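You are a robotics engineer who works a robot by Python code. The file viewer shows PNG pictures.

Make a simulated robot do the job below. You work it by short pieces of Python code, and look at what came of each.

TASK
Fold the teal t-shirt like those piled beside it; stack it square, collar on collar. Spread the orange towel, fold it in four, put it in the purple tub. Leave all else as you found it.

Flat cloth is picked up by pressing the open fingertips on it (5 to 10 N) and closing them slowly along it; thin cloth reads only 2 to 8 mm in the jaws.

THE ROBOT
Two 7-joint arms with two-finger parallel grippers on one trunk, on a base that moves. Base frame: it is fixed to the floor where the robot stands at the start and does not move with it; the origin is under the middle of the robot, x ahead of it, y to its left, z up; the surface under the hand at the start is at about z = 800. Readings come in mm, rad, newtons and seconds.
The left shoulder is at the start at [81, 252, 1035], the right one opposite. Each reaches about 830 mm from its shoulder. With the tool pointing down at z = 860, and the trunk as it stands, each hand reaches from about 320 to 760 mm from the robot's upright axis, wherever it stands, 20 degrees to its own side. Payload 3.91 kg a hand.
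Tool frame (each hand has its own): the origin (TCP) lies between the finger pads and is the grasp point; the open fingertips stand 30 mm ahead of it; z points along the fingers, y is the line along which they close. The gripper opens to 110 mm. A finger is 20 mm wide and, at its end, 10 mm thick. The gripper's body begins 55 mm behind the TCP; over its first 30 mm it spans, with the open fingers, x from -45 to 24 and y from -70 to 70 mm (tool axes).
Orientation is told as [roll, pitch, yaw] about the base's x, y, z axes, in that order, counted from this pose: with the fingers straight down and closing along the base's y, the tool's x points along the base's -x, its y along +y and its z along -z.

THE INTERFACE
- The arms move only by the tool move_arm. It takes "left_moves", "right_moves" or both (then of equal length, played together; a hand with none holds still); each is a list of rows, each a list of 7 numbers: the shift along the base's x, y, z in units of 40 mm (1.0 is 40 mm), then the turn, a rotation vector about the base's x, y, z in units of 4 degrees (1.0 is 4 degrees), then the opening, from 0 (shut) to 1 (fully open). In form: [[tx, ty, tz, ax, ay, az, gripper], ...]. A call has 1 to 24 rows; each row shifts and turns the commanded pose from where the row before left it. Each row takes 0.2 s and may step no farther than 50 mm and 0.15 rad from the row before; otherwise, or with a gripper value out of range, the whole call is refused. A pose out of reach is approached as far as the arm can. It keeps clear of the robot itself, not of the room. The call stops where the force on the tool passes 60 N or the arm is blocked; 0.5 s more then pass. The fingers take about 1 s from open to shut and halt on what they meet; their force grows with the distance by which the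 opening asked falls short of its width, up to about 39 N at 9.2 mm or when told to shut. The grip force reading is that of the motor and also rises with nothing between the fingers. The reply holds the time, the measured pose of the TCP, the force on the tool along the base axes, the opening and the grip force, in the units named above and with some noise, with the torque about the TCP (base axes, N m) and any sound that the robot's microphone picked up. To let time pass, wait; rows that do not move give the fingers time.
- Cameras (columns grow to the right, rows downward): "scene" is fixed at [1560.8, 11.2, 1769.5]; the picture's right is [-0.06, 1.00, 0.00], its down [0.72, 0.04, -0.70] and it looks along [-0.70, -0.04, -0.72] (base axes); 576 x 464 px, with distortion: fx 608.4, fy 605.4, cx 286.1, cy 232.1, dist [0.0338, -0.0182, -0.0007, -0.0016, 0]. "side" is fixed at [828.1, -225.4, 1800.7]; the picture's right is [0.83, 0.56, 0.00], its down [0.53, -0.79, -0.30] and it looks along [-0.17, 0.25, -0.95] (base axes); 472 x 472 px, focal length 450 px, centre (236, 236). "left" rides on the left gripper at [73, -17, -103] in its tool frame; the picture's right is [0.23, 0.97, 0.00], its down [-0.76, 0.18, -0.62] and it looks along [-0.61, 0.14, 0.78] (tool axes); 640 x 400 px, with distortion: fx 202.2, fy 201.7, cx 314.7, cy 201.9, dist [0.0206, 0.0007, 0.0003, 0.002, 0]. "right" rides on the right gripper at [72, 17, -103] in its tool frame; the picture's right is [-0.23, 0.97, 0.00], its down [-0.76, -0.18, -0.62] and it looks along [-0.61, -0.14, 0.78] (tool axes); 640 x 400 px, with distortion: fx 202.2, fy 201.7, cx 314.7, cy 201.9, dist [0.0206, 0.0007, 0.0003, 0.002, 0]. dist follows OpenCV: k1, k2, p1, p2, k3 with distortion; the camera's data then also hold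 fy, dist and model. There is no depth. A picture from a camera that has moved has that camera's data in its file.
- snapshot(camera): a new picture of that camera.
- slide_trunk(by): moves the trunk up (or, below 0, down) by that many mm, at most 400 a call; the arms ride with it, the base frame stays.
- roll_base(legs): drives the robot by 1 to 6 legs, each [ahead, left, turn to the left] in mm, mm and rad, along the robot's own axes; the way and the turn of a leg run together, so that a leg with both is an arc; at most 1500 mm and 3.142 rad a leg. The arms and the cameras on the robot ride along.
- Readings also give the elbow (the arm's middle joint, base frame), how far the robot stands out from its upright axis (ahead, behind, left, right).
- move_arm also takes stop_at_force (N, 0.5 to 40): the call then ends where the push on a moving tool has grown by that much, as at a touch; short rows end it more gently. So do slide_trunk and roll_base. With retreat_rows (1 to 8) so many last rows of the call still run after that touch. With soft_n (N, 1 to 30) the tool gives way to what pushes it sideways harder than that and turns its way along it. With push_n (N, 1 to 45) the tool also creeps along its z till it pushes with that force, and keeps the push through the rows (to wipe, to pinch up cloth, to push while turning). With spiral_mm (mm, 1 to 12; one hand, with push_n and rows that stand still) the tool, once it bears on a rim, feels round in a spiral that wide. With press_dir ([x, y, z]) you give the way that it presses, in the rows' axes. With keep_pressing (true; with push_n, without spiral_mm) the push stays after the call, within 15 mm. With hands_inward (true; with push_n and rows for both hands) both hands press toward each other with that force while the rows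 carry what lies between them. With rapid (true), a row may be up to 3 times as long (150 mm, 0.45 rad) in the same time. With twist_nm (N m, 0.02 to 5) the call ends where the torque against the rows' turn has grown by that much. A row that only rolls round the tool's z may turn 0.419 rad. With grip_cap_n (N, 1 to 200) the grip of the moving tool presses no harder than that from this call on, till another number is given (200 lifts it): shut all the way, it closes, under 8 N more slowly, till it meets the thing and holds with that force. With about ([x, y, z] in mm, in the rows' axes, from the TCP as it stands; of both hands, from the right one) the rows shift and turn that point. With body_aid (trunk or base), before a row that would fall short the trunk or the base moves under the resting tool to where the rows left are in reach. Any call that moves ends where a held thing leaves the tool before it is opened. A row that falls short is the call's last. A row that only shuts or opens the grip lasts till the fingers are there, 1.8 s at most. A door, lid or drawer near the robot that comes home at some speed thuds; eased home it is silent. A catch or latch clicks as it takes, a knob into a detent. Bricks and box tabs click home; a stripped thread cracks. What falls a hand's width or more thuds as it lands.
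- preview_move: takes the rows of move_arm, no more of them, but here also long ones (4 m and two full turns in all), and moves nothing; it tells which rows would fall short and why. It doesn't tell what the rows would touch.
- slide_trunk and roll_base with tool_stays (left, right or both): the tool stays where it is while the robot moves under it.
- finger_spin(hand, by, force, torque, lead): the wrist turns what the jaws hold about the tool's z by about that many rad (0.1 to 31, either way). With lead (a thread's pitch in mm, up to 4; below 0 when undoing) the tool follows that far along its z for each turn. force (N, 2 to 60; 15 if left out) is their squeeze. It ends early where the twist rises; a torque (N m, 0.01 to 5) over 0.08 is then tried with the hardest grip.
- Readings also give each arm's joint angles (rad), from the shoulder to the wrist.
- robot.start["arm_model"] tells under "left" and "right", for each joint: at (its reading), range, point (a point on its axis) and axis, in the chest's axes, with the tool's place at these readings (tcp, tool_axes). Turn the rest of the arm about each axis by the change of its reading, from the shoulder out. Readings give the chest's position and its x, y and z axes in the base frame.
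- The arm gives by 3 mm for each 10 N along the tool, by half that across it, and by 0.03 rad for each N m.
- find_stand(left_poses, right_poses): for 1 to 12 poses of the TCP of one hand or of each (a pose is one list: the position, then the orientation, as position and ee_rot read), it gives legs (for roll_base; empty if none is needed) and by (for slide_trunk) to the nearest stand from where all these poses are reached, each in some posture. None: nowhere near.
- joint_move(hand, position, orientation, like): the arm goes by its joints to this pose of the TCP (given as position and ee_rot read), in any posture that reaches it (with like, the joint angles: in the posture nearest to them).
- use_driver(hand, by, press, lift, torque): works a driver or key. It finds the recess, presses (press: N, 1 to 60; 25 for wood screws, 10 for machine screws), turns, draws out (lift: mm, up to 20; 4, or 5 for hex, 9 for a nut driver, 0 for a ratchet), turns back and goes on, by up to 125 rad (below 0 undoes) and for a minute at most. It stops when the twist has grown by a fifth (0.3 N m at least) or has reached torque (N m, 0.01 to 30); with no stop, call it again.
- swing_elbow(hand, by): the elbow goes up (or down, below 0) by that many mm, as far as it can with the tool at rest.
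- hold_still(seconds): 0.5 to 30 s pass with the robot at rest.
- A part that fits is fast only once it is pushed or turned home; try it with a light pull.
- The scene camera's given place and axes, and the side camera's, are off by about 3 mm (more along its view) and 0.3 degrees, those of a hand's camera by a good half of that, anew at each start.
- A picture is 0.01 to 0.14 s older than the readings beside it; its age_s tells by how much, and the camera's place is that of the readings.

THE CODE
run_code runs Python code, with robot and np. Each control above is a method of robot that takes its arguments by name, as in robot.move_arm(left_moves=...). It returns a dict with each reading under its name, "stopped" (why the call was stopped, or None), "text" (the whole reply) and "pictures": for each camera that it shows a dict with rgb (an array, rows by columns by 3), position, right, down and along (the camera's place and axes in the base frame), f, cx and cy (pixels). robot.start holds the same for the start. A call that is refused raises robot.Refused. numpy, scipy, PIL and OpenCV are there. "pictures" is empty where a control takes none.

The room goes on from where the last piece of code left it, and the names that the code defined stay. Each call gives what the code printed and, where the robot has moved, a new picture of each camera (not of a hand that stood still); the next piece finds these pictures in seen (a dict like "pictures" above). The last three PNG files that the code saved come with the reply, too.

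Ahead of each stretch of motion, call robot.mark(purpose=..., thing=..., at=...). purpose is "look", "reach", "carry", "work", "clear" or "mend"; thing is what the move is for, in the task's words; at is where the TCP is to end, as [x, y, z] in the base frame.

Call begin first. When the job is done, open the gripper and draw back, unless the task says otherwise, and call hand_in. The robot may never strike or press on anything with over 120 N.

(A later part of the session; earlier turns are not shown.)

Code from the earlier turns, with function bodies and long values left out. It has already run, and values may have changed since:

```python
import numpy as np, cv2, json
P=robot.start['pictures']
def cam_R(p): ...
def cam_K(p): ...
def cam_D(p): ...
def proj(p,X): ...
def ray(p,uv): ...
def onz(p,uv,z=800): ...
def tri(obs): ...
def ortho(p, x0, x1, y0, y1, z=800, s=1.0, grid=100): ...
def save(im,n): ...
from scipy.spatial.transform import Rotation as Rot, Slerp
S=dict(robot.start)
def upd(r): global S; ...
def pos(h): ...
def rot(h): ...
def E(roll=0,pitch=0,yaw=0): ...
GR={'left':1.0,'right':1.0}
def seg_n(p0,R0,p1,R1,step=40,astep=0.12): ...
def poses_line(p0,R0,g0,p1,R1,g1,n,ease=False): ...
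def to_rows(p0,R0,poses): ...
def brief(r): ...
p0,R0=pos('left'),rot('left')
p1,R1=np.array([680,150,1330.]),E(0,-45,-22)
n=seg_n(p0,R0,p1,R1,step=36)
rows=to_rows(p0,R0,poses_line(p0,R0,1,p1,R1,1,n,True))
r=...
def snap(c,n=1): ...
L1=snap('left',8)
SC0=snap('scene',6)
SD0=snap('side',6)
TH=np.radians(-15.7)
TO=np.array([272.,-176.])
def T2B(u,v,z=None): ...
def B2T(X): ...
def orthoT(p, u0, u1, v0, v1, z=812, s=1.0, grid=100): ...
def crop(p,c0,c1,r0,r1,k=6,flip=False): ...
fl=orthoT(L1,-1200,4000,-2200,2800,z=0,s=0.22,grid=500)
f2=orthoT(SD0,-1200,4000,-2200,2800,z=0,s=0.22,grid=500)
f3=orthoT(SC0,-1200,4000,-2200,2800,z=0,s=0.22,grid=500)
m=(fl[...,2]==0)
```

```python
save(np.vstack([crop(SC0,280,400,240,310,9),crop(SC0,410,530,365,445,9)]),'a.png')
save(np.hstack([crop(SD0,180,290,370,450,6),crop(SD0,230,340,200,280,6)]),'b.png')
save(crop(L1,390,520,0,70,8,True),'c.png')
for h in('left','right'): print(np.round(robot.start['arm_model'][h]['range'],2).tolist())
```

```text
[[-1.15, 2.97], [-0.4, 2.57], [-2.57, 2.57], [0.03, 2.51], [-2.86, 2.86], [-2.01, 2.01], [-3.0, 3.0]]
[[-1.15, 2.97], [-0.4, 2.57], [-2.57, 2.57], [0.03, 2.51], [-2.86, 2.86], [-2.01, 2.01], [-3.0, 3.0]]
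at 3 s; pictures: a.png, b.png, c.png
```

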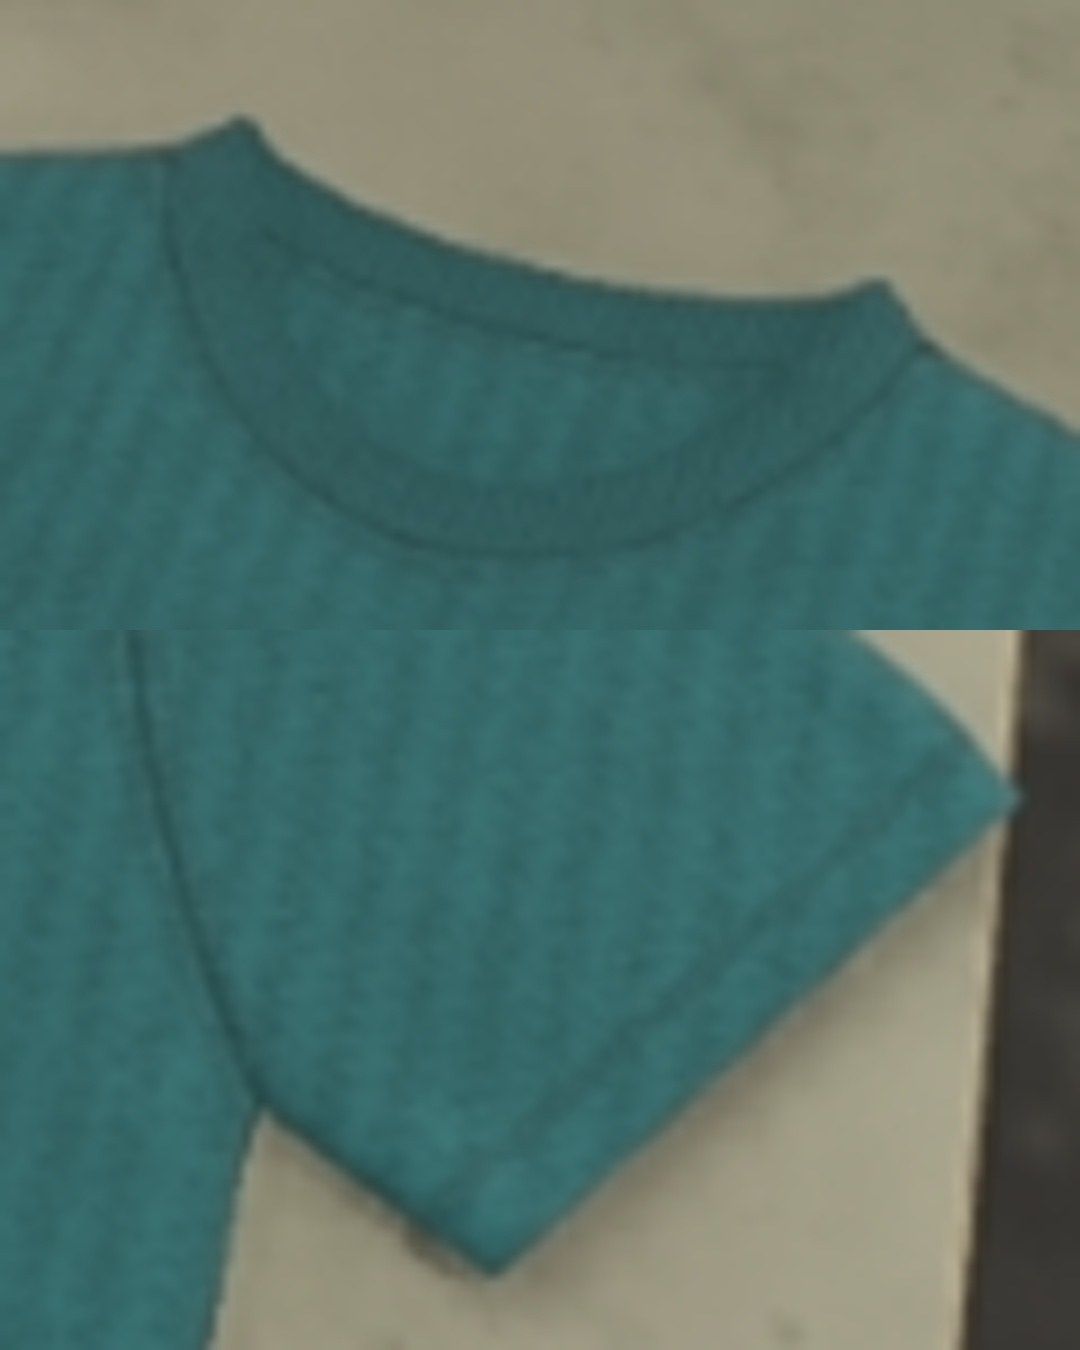

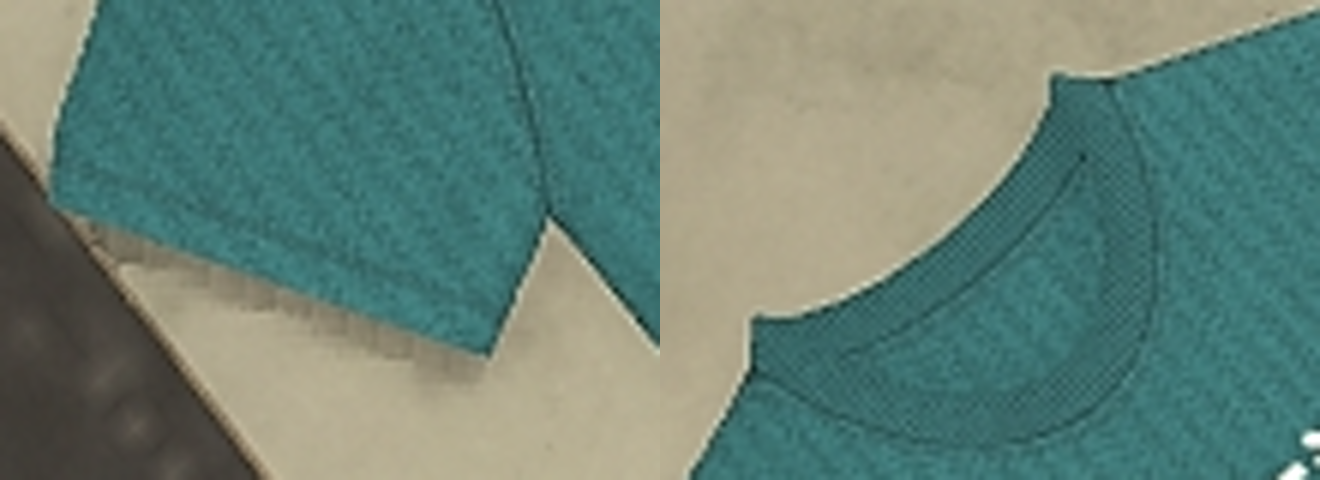

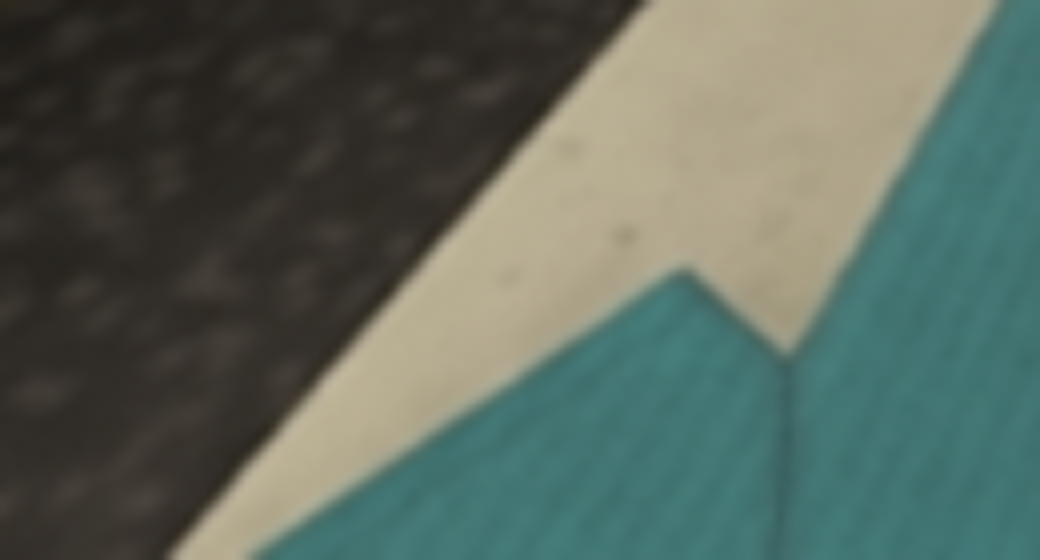

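```python
save(crop(SC0,210,400,40,170,6),'a.png')
save(crop(SD0,0,170,60,240,6),'b.png')
save(crop(SC0,0,240,0,200,4),'c.png')
# three-camera check of table height on the left sleeve
a=np.array([520-685/8-.5,70-267/8-.5]); b=np.array([520-790/8-.5,70-358/8-.5])
print(tri([(L1,a),(SD0,np.array([912,502])/2-.25)]), tri([(L1,a),(SC0,np.array([930,873])/2-.25)]))
print(tri([(L1,b),(SD0,np.array([872,513])/2-.25)]), tri([(L1,b),(SC0,np.array([877,835])/2-.25)]), tri([(SD0,np.array([872,513])/2-.25),(SC0,np.array([877,835])/2-.25)]))
print(L1['position'],B2T([L1['position']]))
```

```text
(array([1097.66908413,  298.77742265,  788.31766955]), [array([-1. , -0.9]), array([ 1.4, -0.9])]) (array([1082.67367365,  290.08255616,  804.52523578]), [array([-3.3, -0.5]), array([ 5.1, -0.1])])
(array([1064.14431883,  258.75904418,  788.2718232 ]), [array([-0.5, -0.5]), array([ 0.7, -0.4])]) (array([1050.56647314,  250.27717596,  802.83684602]), [array([-3.2, -0.4]), array([4.8, 0.1])]) (array([1057.09217628,  241.06544403,  816.61729007]), [array([-0.3,  0.9]), array([ 1.2, -0.5])])
[ 559.1  180.4 1351.2] [[ 179.9  420.8 1351.2]]
at 3 s; pictures: a.png, b.png, c.png
```

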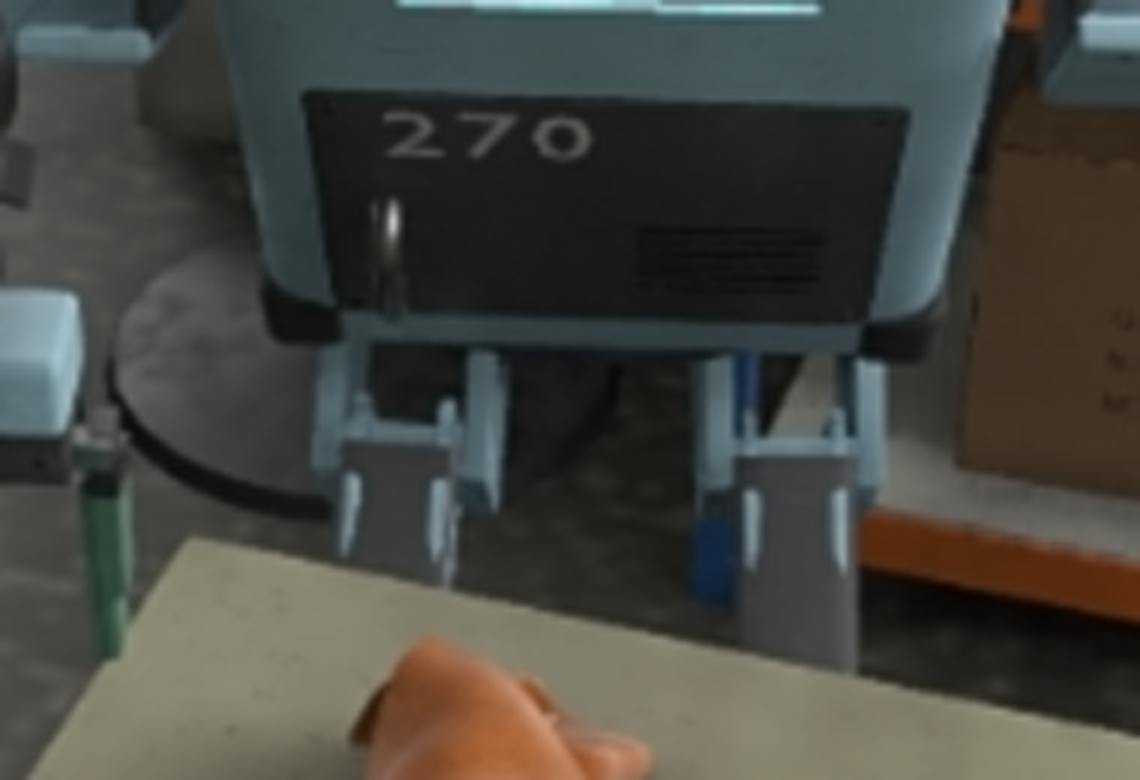

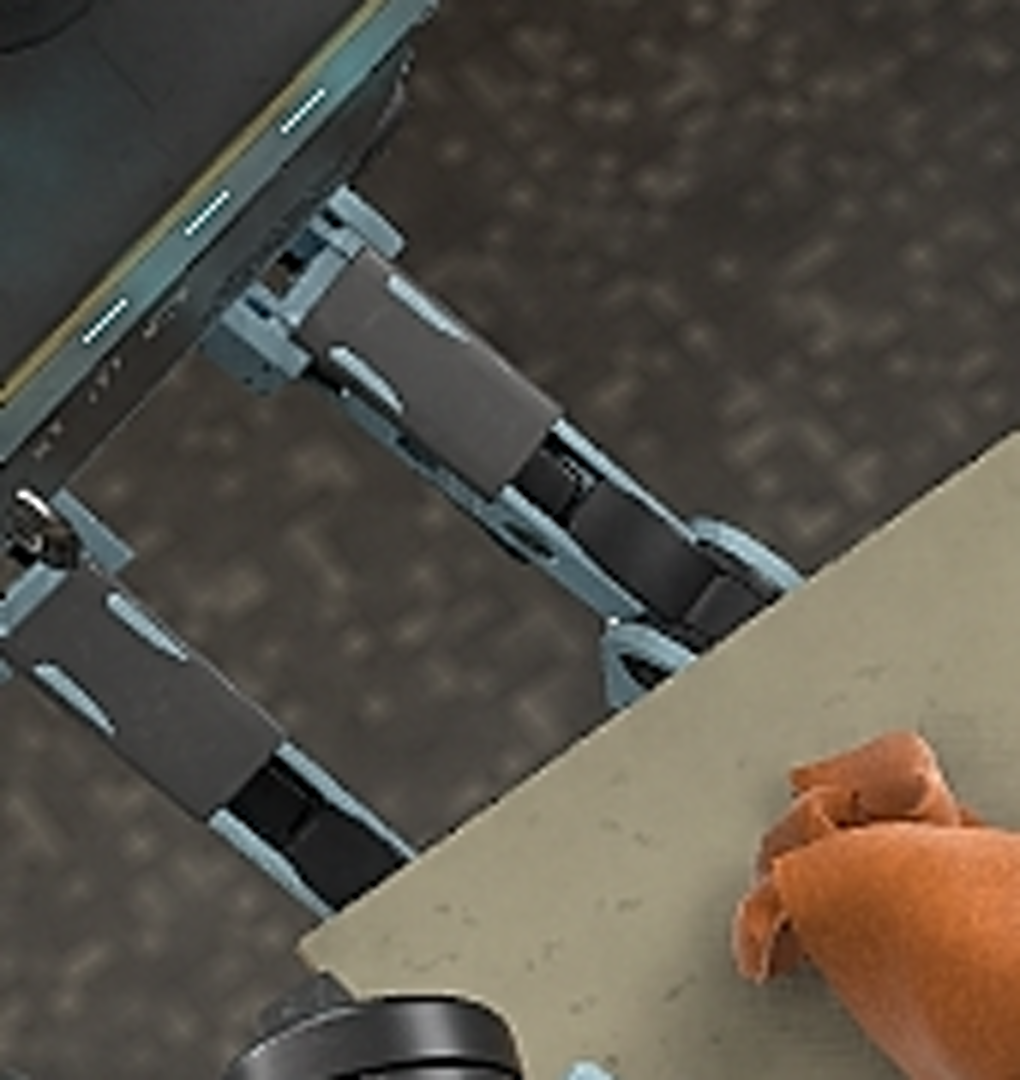

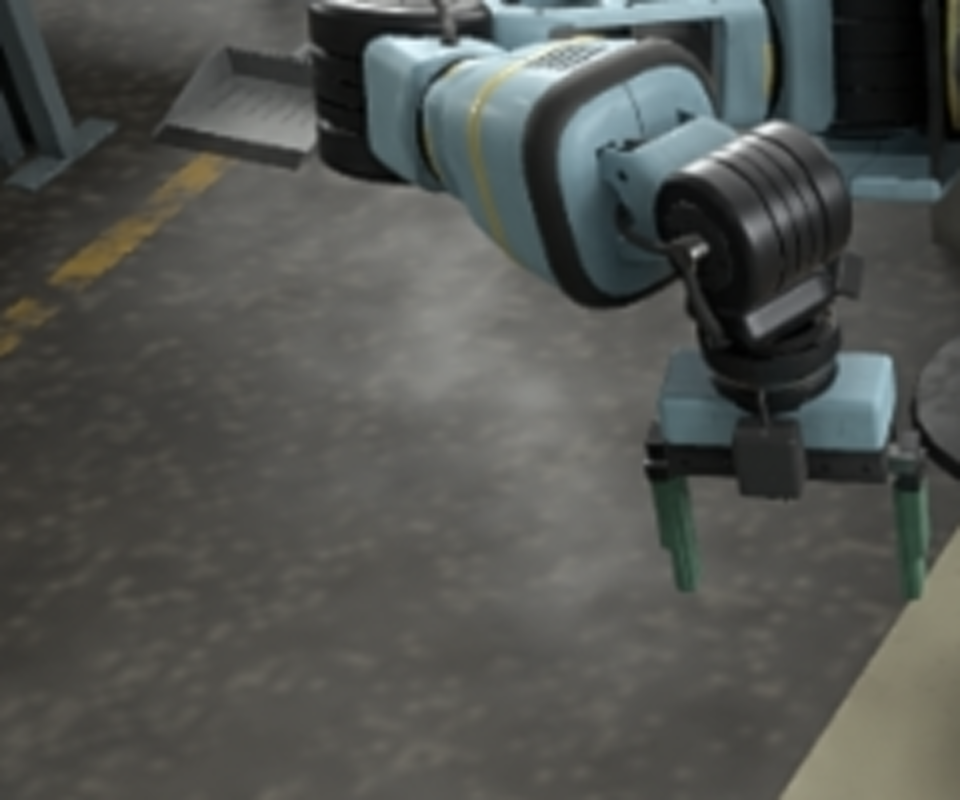

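```python
a=orthoT(P['right'],-1200,3000,-2400,400,z=0,s=0.25,grid=500)
b=orthoT(SC0,-2400,1800,-2400,400,z=0,s=0.25,grid=500)
save(np.vstack([a,b]),'a.png')
for z in (800,812):
    print(z,'hem',B2T(onz(L1,[[400-248/8-.5,175-485/8-.5],[400-1092/8-.5,175-630/8-.5]],z)))
    print('  sleeve',B2T(onz(L1,[[520-685/8-.5,70-267/8-.5],[520-790/8-.5,70-358/8-.5]],z)), B2T(onz(SD0,np.array([[912,502],[872,513]])/2-.25,z)))
    print('  pile bottom',B2T(onz(L1,[[400-1148/8-.5,175-530/8-.5],[400-695/8-.5,175-450/8-.5]],z)))
for z in (850,860,870,880):
    print(z,'pile top',B2T(onz(L1,[[400-c/8-.5,175-r/8-.5] for c,r in [(1160,455),(1085,285),(700,217),(712,392),(645,345),(650,265),(880,380),(858,265)]],z))[:,:2].tolist())
```

```text
800 hem [[1046.   627.3  800. ]
 [1048.1  139.7  800. ]]
  sleeve [[658.2 678.9 800. ]
 [636.2 630.3 800. ]] [[664.4 669.8 800. ]
 [643.5 624.8 800. ]]
  pile bottom [[1163.8   79.9  800. ]
 [1164.6  372.2  800. ]]
812 hem [[1027.1  622.8  812. ]
 [1029.2  145.8  812. ]]
  sleeve [[647.8 673.3 812. ]
 [626.3 625.7 812. ]] [[663.  663.  812. ]
 [642.3 618.5 812. ]]
  pile bottom [[1142.3   87.4  812. ]
 [1143.1  373.3  812. ]]
850 pile top [[1165.4, 81.3], [1418.1, 77.9], [1423.6, 386.3], [1146.6, 368.6], [1193.4, 414.7], [1318.0, 419.7], [1200.7, 257.9], [1381.7, 261.3]]
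860 pile top [[1145.8, 88.1], [1393.4, 84.8], [1398.8, 387.0], [1127.3, 369.7], [1173.2, 414.8], [1295.3, 419.8], [1180.3, 261.1], [1357.7, 264.5]]
870 pile top [[1126.1, 94.9], [1368.7, 91.6], [1374.0, 387.7], [1108.0, 370.7], [1153.0, 414.9], [1272.6, 419.8], [1160.0, 264.4], [1333.7, 267.7]]
880 pile top [[1106.4, 101.6], [1344.0, 98.5], [1349.2, 388.4], [1088.7, 371.8], [1132.7, 415.0], [1249.8, 419.8], [1139.6, 267.6], [1309.7, 270.9]]
at 3 s; pictures: a.png
```

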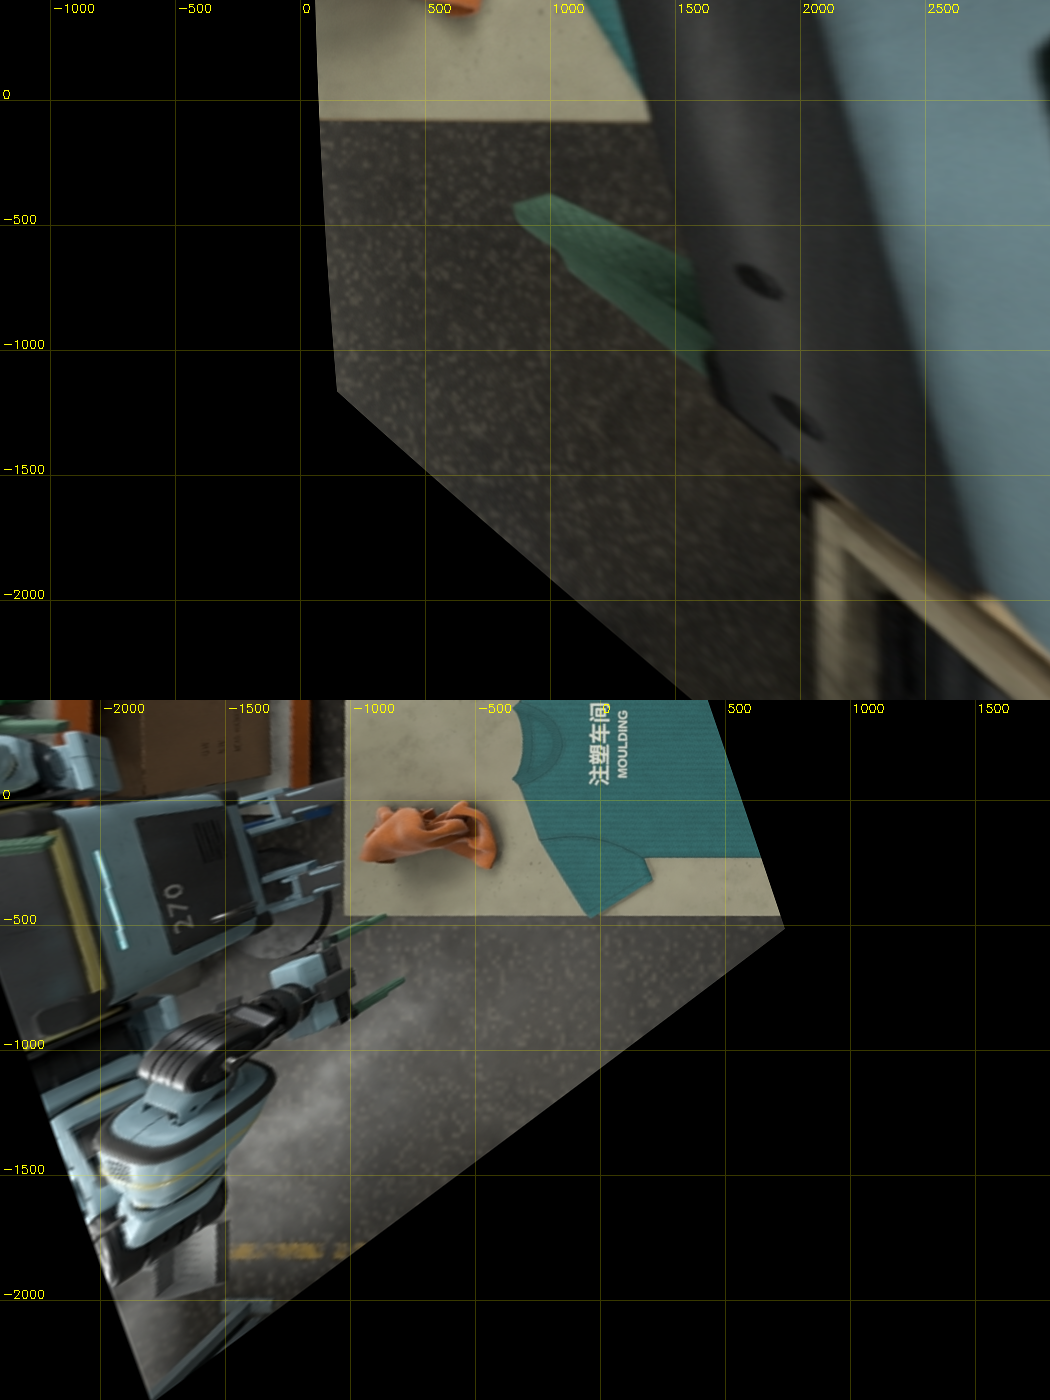

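```python
def base(): return np.array(S['robot x, y, heading'],float)
def baseT():
    b=base(); return np.r_[B2T([[b[0],b[1],0]])[0,:2],np.degrees(b[2]-TH)]
def sim_legs(b,legs):
    x,y,h=b
    for a,l,t in legs:
        n=200
        for i in range(n):
            hh=h+t*(i+.5)/n; x+=(a*np.cos(hh)-l*np.sin(hh))/n; y+=(a*np.sin(hh)+l*np.cos(hh))/n
        h+=t; print(B2T([[x,y,0]])[0,:2],np.degrees(h-TH))
phi=np.pi/2+TH-0.001
legs=[[-75,-174,0],[0,-345*phi,phi],[35,-715,0]]
sim_legs(base(),legs)
robot.mark(purpose='reach',thing='teal t-shirt',at=T2B(400,240,900).tolist())
r=upd(robot.roll_base(legs=legs)); brief(r); print(baseT()); print(r['text'][-400:])
```

```text
[-332.2  -93.2] 15.757295779513083
[-2.000e-01 -3.446e+02] 90.0
[ 714.8 -309.6] 90.0
t 15.5 stopped: None
  left [916.6, 31.3, 1329.5] [  0.3 -44.9  52.1] F [0.5, -0.2, 0.4] open 110.0 gf 0.1 elb [738.2, -280.9, 1256.1]
  right [1240.6, -214.5, 979.4] [-0.4  0.3 74.5] F [0.3, 0.2, -0.1] open 110.0 gf 0.0 elb [1408.0, -469.1, 1128.1]
  base [880.2, -663.6, 1.294] out [730.0, 320.0, 310.0, 530.0] trunk [-296.0, 218.0]
[ 717.5        -304.8          89.84073869]
rce: 0.0
right_joint angles: [2.534, 0.747, -1.686, 1.691, 1.859, -1.686, 0.946]
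right_elbow: [1408.0, -469.1, 1128.1]
trunk travel left (down, up): [-296.0, 218.0]
robot x, y, heading: [880.2, -663.6, 1.294]
stands out: [730.0, 320.0, 310.0, 530.0]
chest position: [897.3, -601.8, 1046.1]
chest axes: [[0.2217, 0.8006, -0.5567], [-0.9638, 0.2667, -0.0004], [0.1481, 0.5366, 0.8307]]
cut short: leg 2
at 16 s; pictures: scene, right, left, side
```

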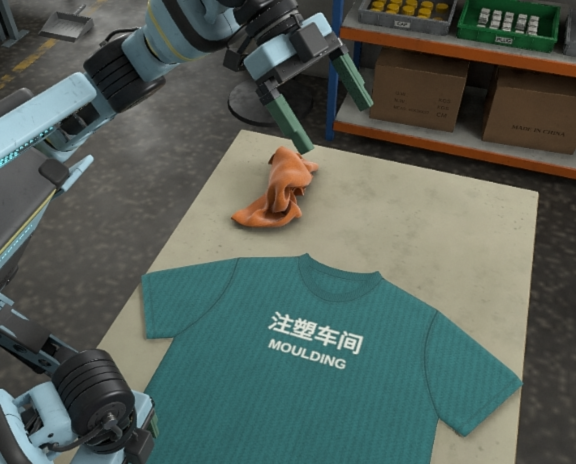

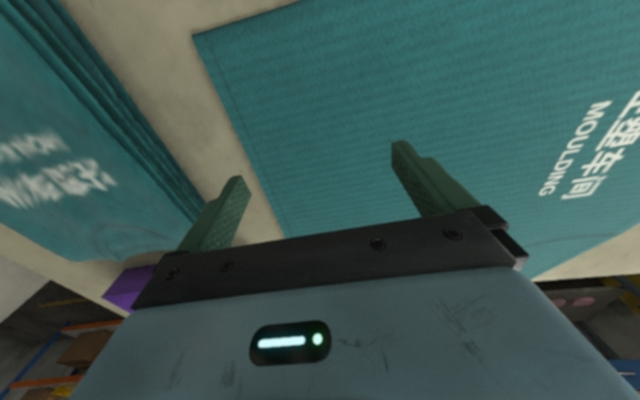

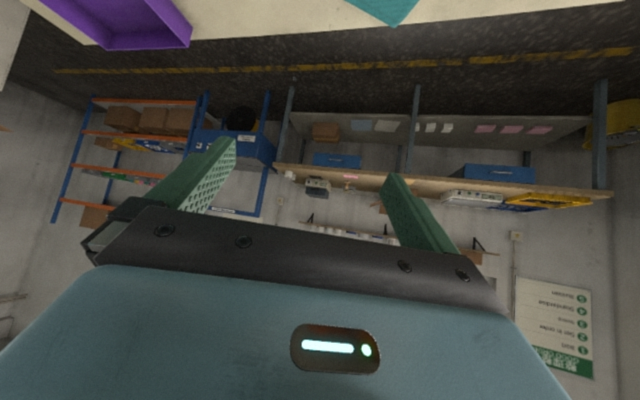

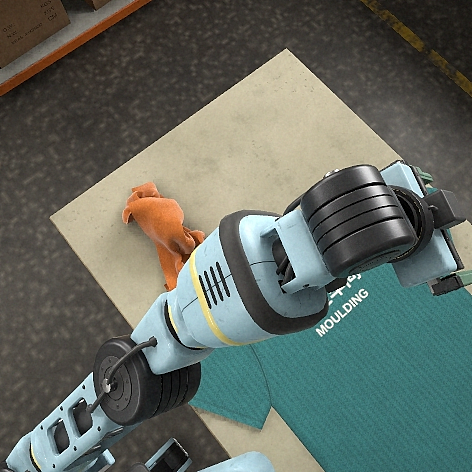

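```python
print(r['text'][:300])
R2=snap('right',8); L2=snap('left',4); SC1=snap('scene',3)
save(np.hstack([orthoT(R2,450,1150,50,750,z=806,s=1,grid=50),orthoT(R2,1050,1500,0,700,z=860,s=1,grid=50)]),'a.png')
save(crop(R2,0,300,0,320,4,True),'b.png')
save(orthoT(L2,-100,1700,550,850,z=806,s=0.7,grid=100),'c.png')
print(B2T([R2['position']]))
```

```text
clock: 15.5
left_position: [916.6, 31.3, 1329.5]
left_ee_rot: [0.005, -0.784, 0.909]
left_wrist_force: [0.5, -0.2, 0.4]
left_wrist_torque: [-0.02, 0.07, 0.05]
left_opening: 110.0
left_grip_force: 0.1
left_joint angles: [2.866, 0.049, -1.342, 0.279, 1.602, -1.534, -0.063]
left_elbow: [738.2, -280.9, 
[[ 925.8  153.1 1082.7]]
at 16 s; pictures: a.png, b.png, c.png
```

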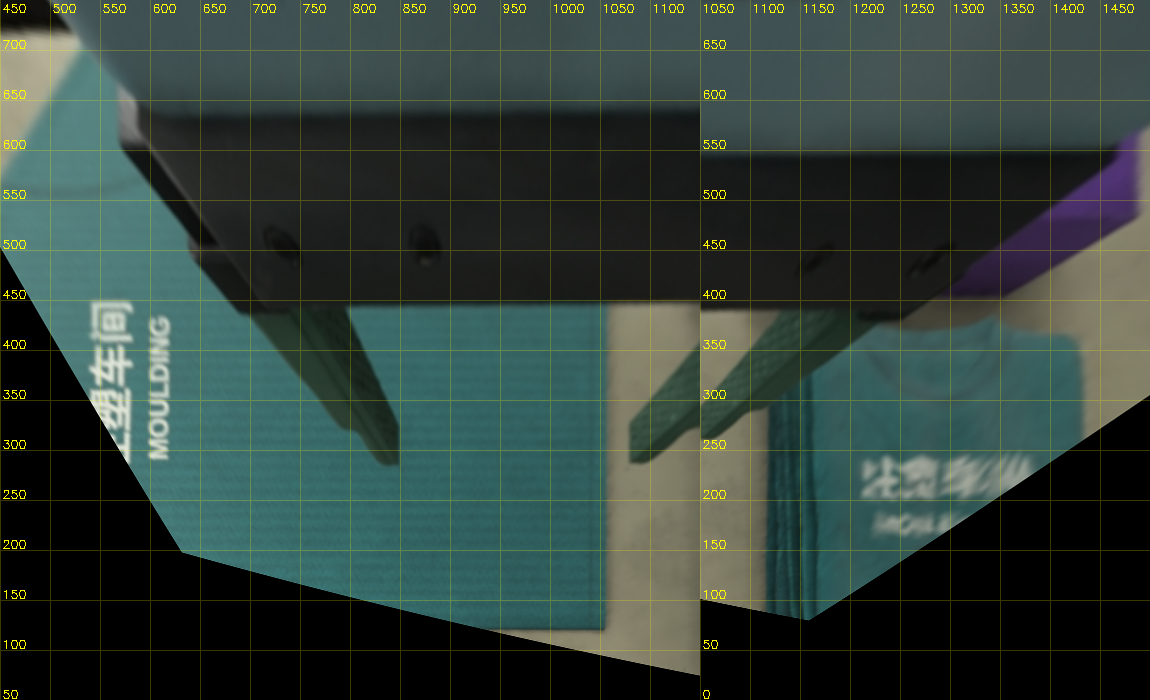

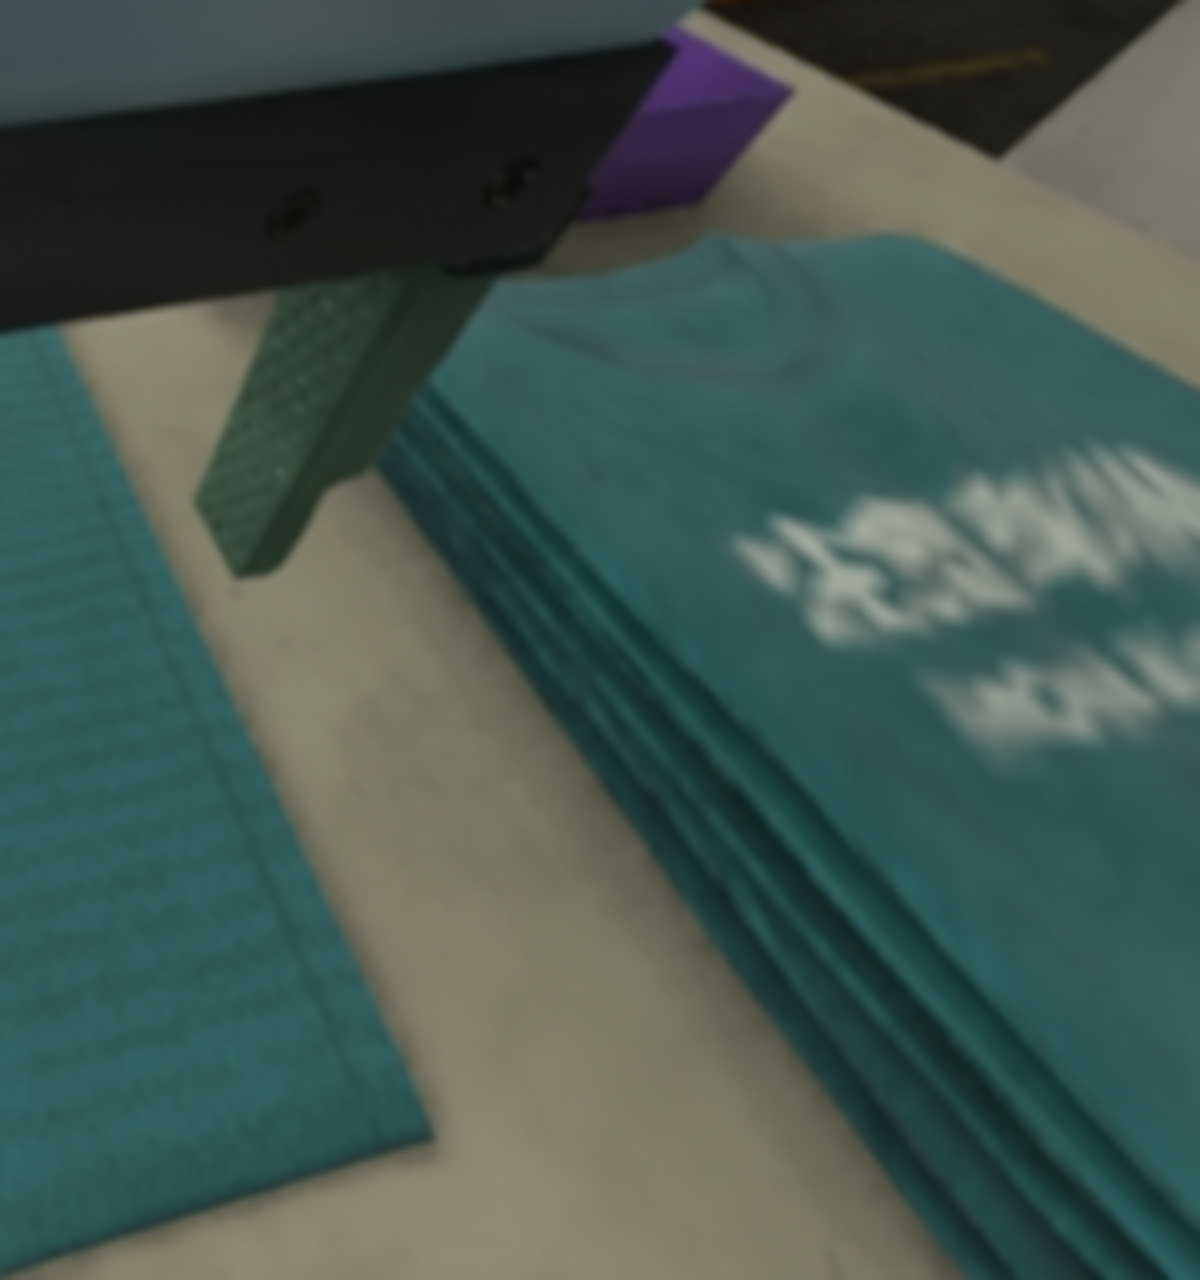

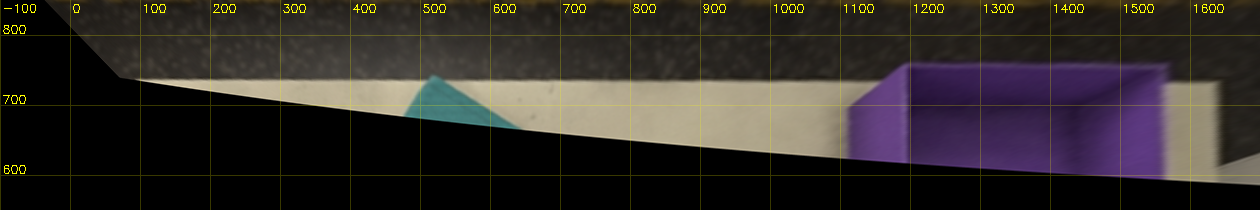

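```python
from scipy.interpolate import PchipInterpolator
THd=np.degrees(TH)
UAX=np.array([np.cos(TH),np.sin(TH),0]); VAX=np.array([-np.sin(TH),np.cos(TH),0]); ZAX=np.array([0,0,1.])
def RT(yaw=90,tv=0,tu=0):
    # yaw in table axes (90 = robot's natural pose at the long side); tv: fingers lean toward +v, tu: toward +u
    return Rot.from_rotvec(UAX*np.radians(tv))*Rot.from_rotvec(-VAX*np.radians(tu))*E(0,0,yaw+THd)
ZT=806.
def tip(u,v,h,R):
    # TCP for fingertip middle at table point (u,v), h above table
    return T2B(u,v,ZT+h)-30*R.apply([0,0,-1])
def W(u,v,h,yaw,tv=0,tu=0,g=None):
    R=RT(yaw,tv,tu); return (tip(u,v,h,R),R,g)
def tipT(h):
    t=B2T([pos(h)+30*rot(h).apply([0,0,-1])])[0]; t[2]-=ZT; return t.round(1)
def plan(wl=None,wr=None,step=35,astep=0.11,start=None,smooth=True,nmin=1):
    Ws={h:w for h,w in(('left',wl),('right',wr)) if w}
    full={}
    for h,w in Ws.items():
        s=start[h] if start else (pos(h),rot(h),GR[h])
        L=[s]
        for p,R,g in w: L.append((np.array(p,float),R,L[-1][2] if g is None else g))
        full[h]=L
    m=len(next(iter(full.values())))
    d=[max(max(np.linalg.norm(L[i+1][0]-L[i][0])/step,(L[i+1][1]*L[i][1].inv()).magnitude()/astep,0.3) for L in full.values()) for i in range(m-1)]
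    T=np.r_[0,np.cumsum(d)]
    n=max(nmin,int(np.ceil(T[-1])))
    while True:
        s=np.arange(1,n+1)/n; s=0.65*s+0.35*(3*s*s-2*s**3); ts=np.clip(s*T[-1],0,T[-1])
        out={};ok=True
        for h,L in full.items():
            Pp=np.array([x[0] for x in L])
            if smooth and m>2: ps=B2Traw(Pp); ps=T2Braw(PchipInterpolator(T,ps)(ts))
            else: ps=np.c_[[np.interp(ts,T,Pp[:,k]) for k in range(3)]].T
            Rs=Slerp(T,Rot.concatenate([x[1] for x in L]))(ts); gs=np.interp(ts,T,[x[2] for x in L])
            rows=to_rows(L[0][0],L[0][1],[(ps[i],Rs[i],gs[i]) for i in range(n)])
            A=np.array(rows)
            if np.linalg.norm(A[:,:3],axis=1).max()*40>49 or np.radians(np.linalg.norm(A[:,3:6],axis=1).max()*4)>0.147: ok=False
            out[h+'_moves']=rows
        if ok: return out
        n+=1
def B2Traw(X):
    X=np.atleast_2d(X); d=X[:,:2]-TO; return np.c_[d@UAX[:2],d@VAX[:2],X[:,2]]
def T2Braw(A):
    A=np.atleast_2d(A); return np.c_[TO+A[:,:1]*UAX[:2]+A[:,1:2]*VAX[:2],A[:,2]]
def state():
    for h in('left','right'):
        f=np.array(S[h+'_wrist_force']); z=rot(h).apply([0,0,-1])
        print(' ',h,'tip',tipT(h),'dir',np.round([z@UAX,z@VAX,z[2]],2),'F(u,v,z)',np.round([f@UAX,f@VAX,f[2]],1),'open',S[h+'_opening'],'gf',S[h+'_grip_force'],'elbow',B2T([S[h+'_elbow']])[0],'q',np.round(S[h+'_joint angles'],2))
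    print('  t',S['clock'],'base',baseT().round(1),'stopped',S['stopped'],'trunk',S['trunk travel left (down, up)'])
KNOWN=set(robot.start.keys())
def extra(r):
    for l in r['text'].split('\n'):
        if l.split(':')[0] not in KNOWN: print('  >>',l)
def run(mv,**kw):
    n=len(next(iter(mv.values()))); k=int(np.ceil(n/24)); sz=int(np.ceil(n/k))
    for i in range(0,n,sz):
        part={a:b[i:i+sz] for a,b in mv.items()}
        r=upd(robot.move_arm(**part,**kw)); extra(r)
        for a,b in part.items(): GR[a.split('_')[0]]=b[-1][6]
        if r['stopped']: print('STOPPED',r['stopped']); break
    state(); return r
def prev(wl=None,wr=None):
    mv={}
    for h,w in(('left',wl),('right',wr)):
        if w: mv[h+'_moves']=to_rows(pos(h),rot(h),[(p,R,GR[h] if g is None else g) for p,R,g in w])
    t=robot.preview_move(**mv)['text']; print(t); return t
G=50/110
uL,uR=412,1035
wl=[W(uL,235,60,0,g=G),W(uL,235,0,0),W(uL,320,250,0),W(uL,190,120,0,10),W(uL,60,8,0,20),W(uL,322,0,0),W(uL,80,240,0),W(uL,322,8,0,-20)]
wr=[W(uR,235,60,179.9,g=G),W(uR,235,0,180),W(uR,320,250,180),W(uR,190,120,180,10),W(uR,60,8,180,20),W(uR,322,0,180),W(uR,80,240,180),W(uR,322,8,180,-20)]
prev(wl,wr); state()
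```

```text
left hand would fall short: row 5 (row 5: joint 4 at its end (1 is at the shoulder); short by 43.0 mm and 0.052 rad; another posture of the arm reaches the last pose; with body_aid the robot looks for a place from which the rows are in reach)
right hand would fall short: row 5 (row 5: joint 4 at its end (1 is at the shoulder); short by 42.0 mm and 0.035 rad; another posture of the arm reaches the last pose; with body_aid the robot looks for a place from which the rows are in reach)
  left tip [572.3 393.7 502.3] dir [ 0.26  0.66 -0.71] F(u,v,z) [ 0.5 -0.1  0.4] open 110.0 gf 0.1 elbow [ 477.2   25.2 1256.1] q [ 2.87  0.05 -1.34  0.28  1.6  -1.53 -0.06]
  right tip [943.1 224.9 143.4] dir [ 0.01 -0.01 -1.  ] F(u,v,z) [ 0.2  0.3 -0.1] open 110.0 gf 0.0 elbow [1172.9   25.2 1128.1] q [ 2.53  0.75 -1.69  1.69  1.86 -1.69  0.95]
  t 15.5 base [ 717.5 -304.8   89.8] stopped None trunk [-296.0, 218.0]
at 16 s; pictures: scene, side
```

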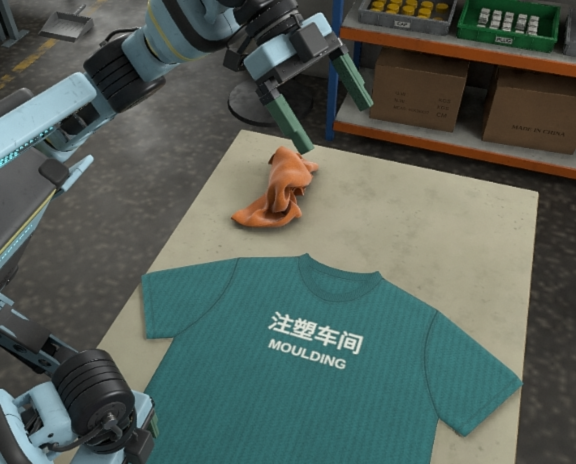

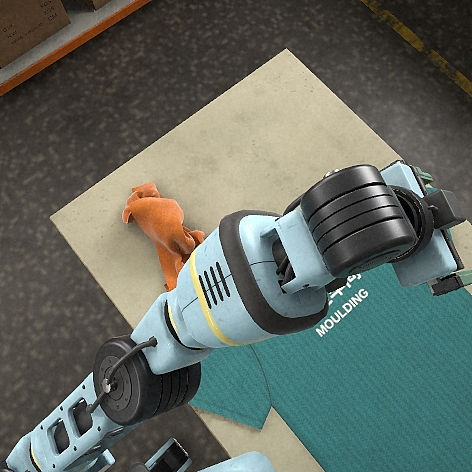

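```python
for vf,t1,t2 in[(90,15,-15),(100,18,-10),(80,10,-15),(110,20,-10)]:
    f=lambda u,y:[W(u,235,60,y,g=G),W(u,235,0,y),W(u,vf+255,250,y),W(u,vf+130,120,y,t1/2),W(u,vf,8,y,t1),W(u,vf+262,0,y),W(u,vf+20,240,y),W(u,vf+262,8,y,t2)]
    print(vf,t1,t2); prev(f(uL,0),f(uR,179.9))
```

```text
90 15 -15
every row is in reach
100 18 -10
every row is in reach
80 10 -15
every row is in reach
110 20 -10
every row is in reach
at 16 s; pictures: scene, side
```

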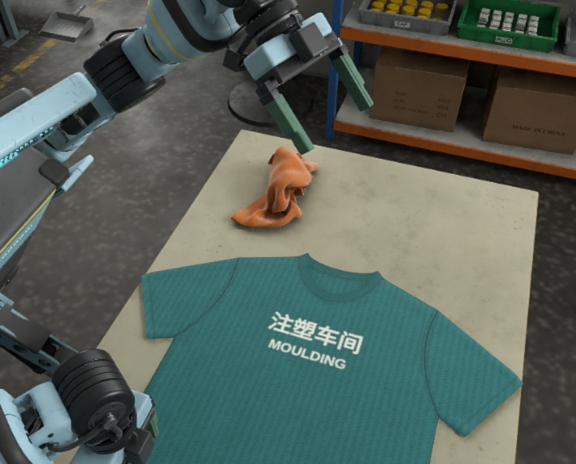

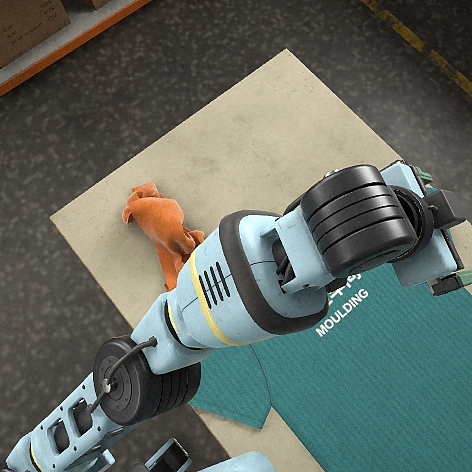

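```python
wl=[W(uL+20,250,160,10,g=0.55),W(uL,235,40,0,g=G)]
wr=[W(uR-15,233,100,165,g=0.55),W(uR,235,40,180,g=G)]
robot.mark(purpose='reach',thing='teal t-shirt, near fold line at shoulder and hem',at=tip(uL,235,0,RT(0)).tolist())
r=run(plan(wl,wr,step=40,astep=0.125))
L3=snap('left',3);R3=snap('right',3)
save(np.hstack([orthoT(L3,300,650,60,420,z=806,s=1.8,grid=50),orthoT(R3,800,1150,60,420,z=806,s=1.8,grid=50)]),'a.png')
```

```text
>> left joints allow a turn about the tool's z of: [2.094, -3.665]
  >> right joints allow a turn about the tool's z of: [3.84, -2.094]
  left tip [412.8 234.3  40.4] dir [-0.  0. -1.] F(u,v,z) [ 0.  -0.1  0.1] open 49.8 gf 0.0 elbow [ 215.7   -2.7 1041.9] q [ 2.18  0.93 -1.51  1.72  1.59 -1.65 -0.78]
  right tip [1035.5  234.6   40.5] dir [-0.  0. -1.] F(u,v,z) [-0.1  0.2  0. ] open 49.0 gf 0.0 elbow [1225.4   -9.9 1063. ] q [ 2.3   0.96 -1.67  1.72  1.65 -1.57 -0.82]
  t 19.0 base [ 717.6 -304.8   89.8] stopped None trunk [-296.0, 218.0]
at 19 s; pictures: scene, right, left, side, a.png
```

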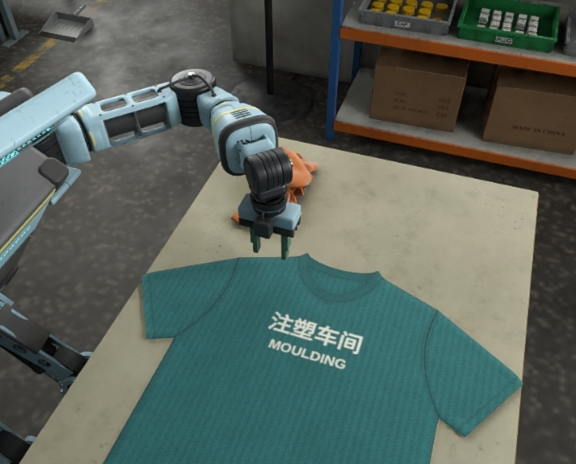

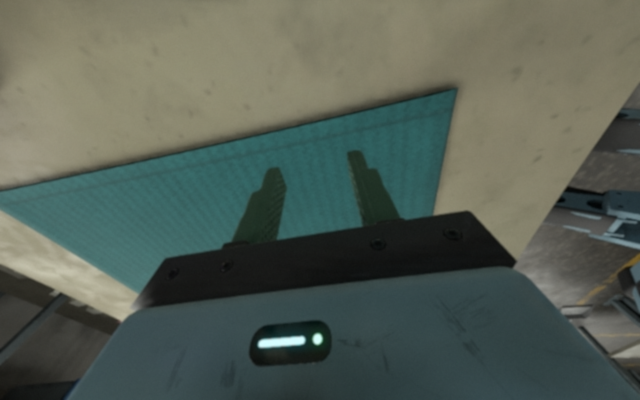

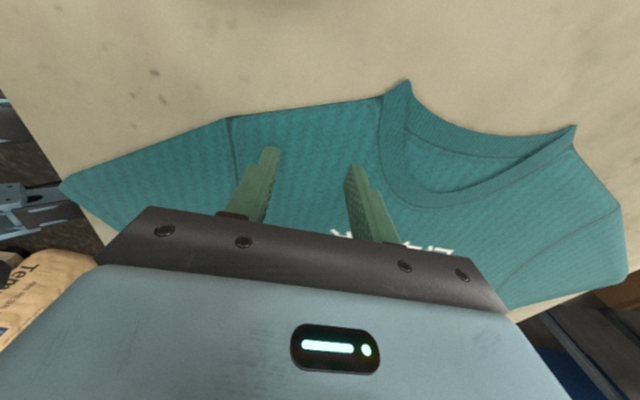

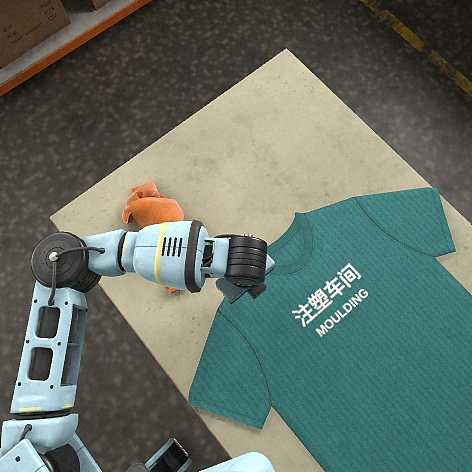

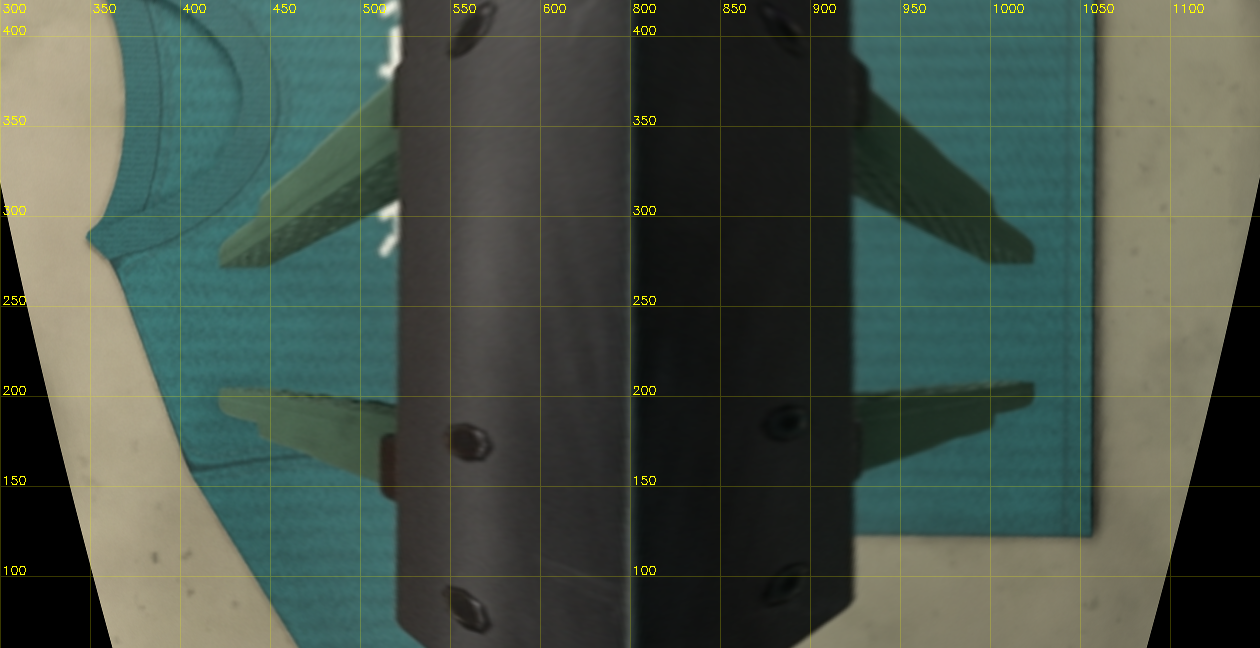

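```python
uL,uR=403,1037
mv=plan([W(uL,229,13,0)],[W(uR,235,13,180)],step=15)
r=run(mv)
def still(n,gl=None,gr=None,hands=('left','right')):
    out={}
    for h,g in(('left',gl),('right',gr)):
        if h in hands:
            gs=np.linspace(GR[h],GR[h] if g is None else g,n+1)[1:]
            out[h+'_moves']=[[0,0,0,0,0,0,float(x)] for x in gs]
    return out
r=run(still(6),push_n=7)
```

```text
>> left joints allow a turn about the tool's z of: [2.094, -3.665]
  >> right joints allow a turn about the tool's z of: [3.84, -2.094]
  left tip [403.1 229.2  12.7] dir [-0. -0. -1.] F(u,v,z) [-0.2 -0.2  0. ] open 49.8 gf 0.1 elbow [ 209.8  -10.6 1030.8] q [ 2.13  0.96 -1.52  1.74  1.56 -1.6  -0.8 ]
  right tip [1036.9  235.3   12.4] dir [ 0. -0. -1.] F(u,v,z) [0.2 0.6 0. ] open 49.0 gf 0.0 elbow [1224.8   -7.8 1051.3] q [ 2.25  0.96 -1.69  1.72  1.62 -1.53 -0.82]
  t 19.9 base [ 717.6 -304.8   89.8] stopped None trunk [-296.0, 218.0]
  >> left_mean force: [-0.2, -0.03, 0.08]
  >> right_mean force: [0.26, 0.5, -0.16]
  >> left joints allow a turn about the tool's z of: [2.094, -3.665]
  >> right joints allow a turn about the tool's z of: [3.84, -2.094]
  left tip [402.6 229.7  -4.7] dir [-0. -0. -1.] F(u,v,z) [0.  0.  0.5] open 49.8 gf 0.0 elbow [ 209.8  -10.8 1023. ] q [ 2.1   0.96 -1.53  1.73  1.54 -1.57 -0.8 ]
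  right tip [1036.8  235.4   -5.4] dir [ 0. -0. -1.] F(u,v,z) [-0.2  0.6  0.2] open 49.0 gf 0.1 elbow [1224.9   -7.8 1043.9] q [ 2.22  0.96 -1.69  1.71  1.6  -1.5  -0.82]
  t 21.6 base [ 717.6 -304.8   89.8] stopped None trunk [-296.0, 218.0]
at 22 s; pictures: scene, right, left, side
```

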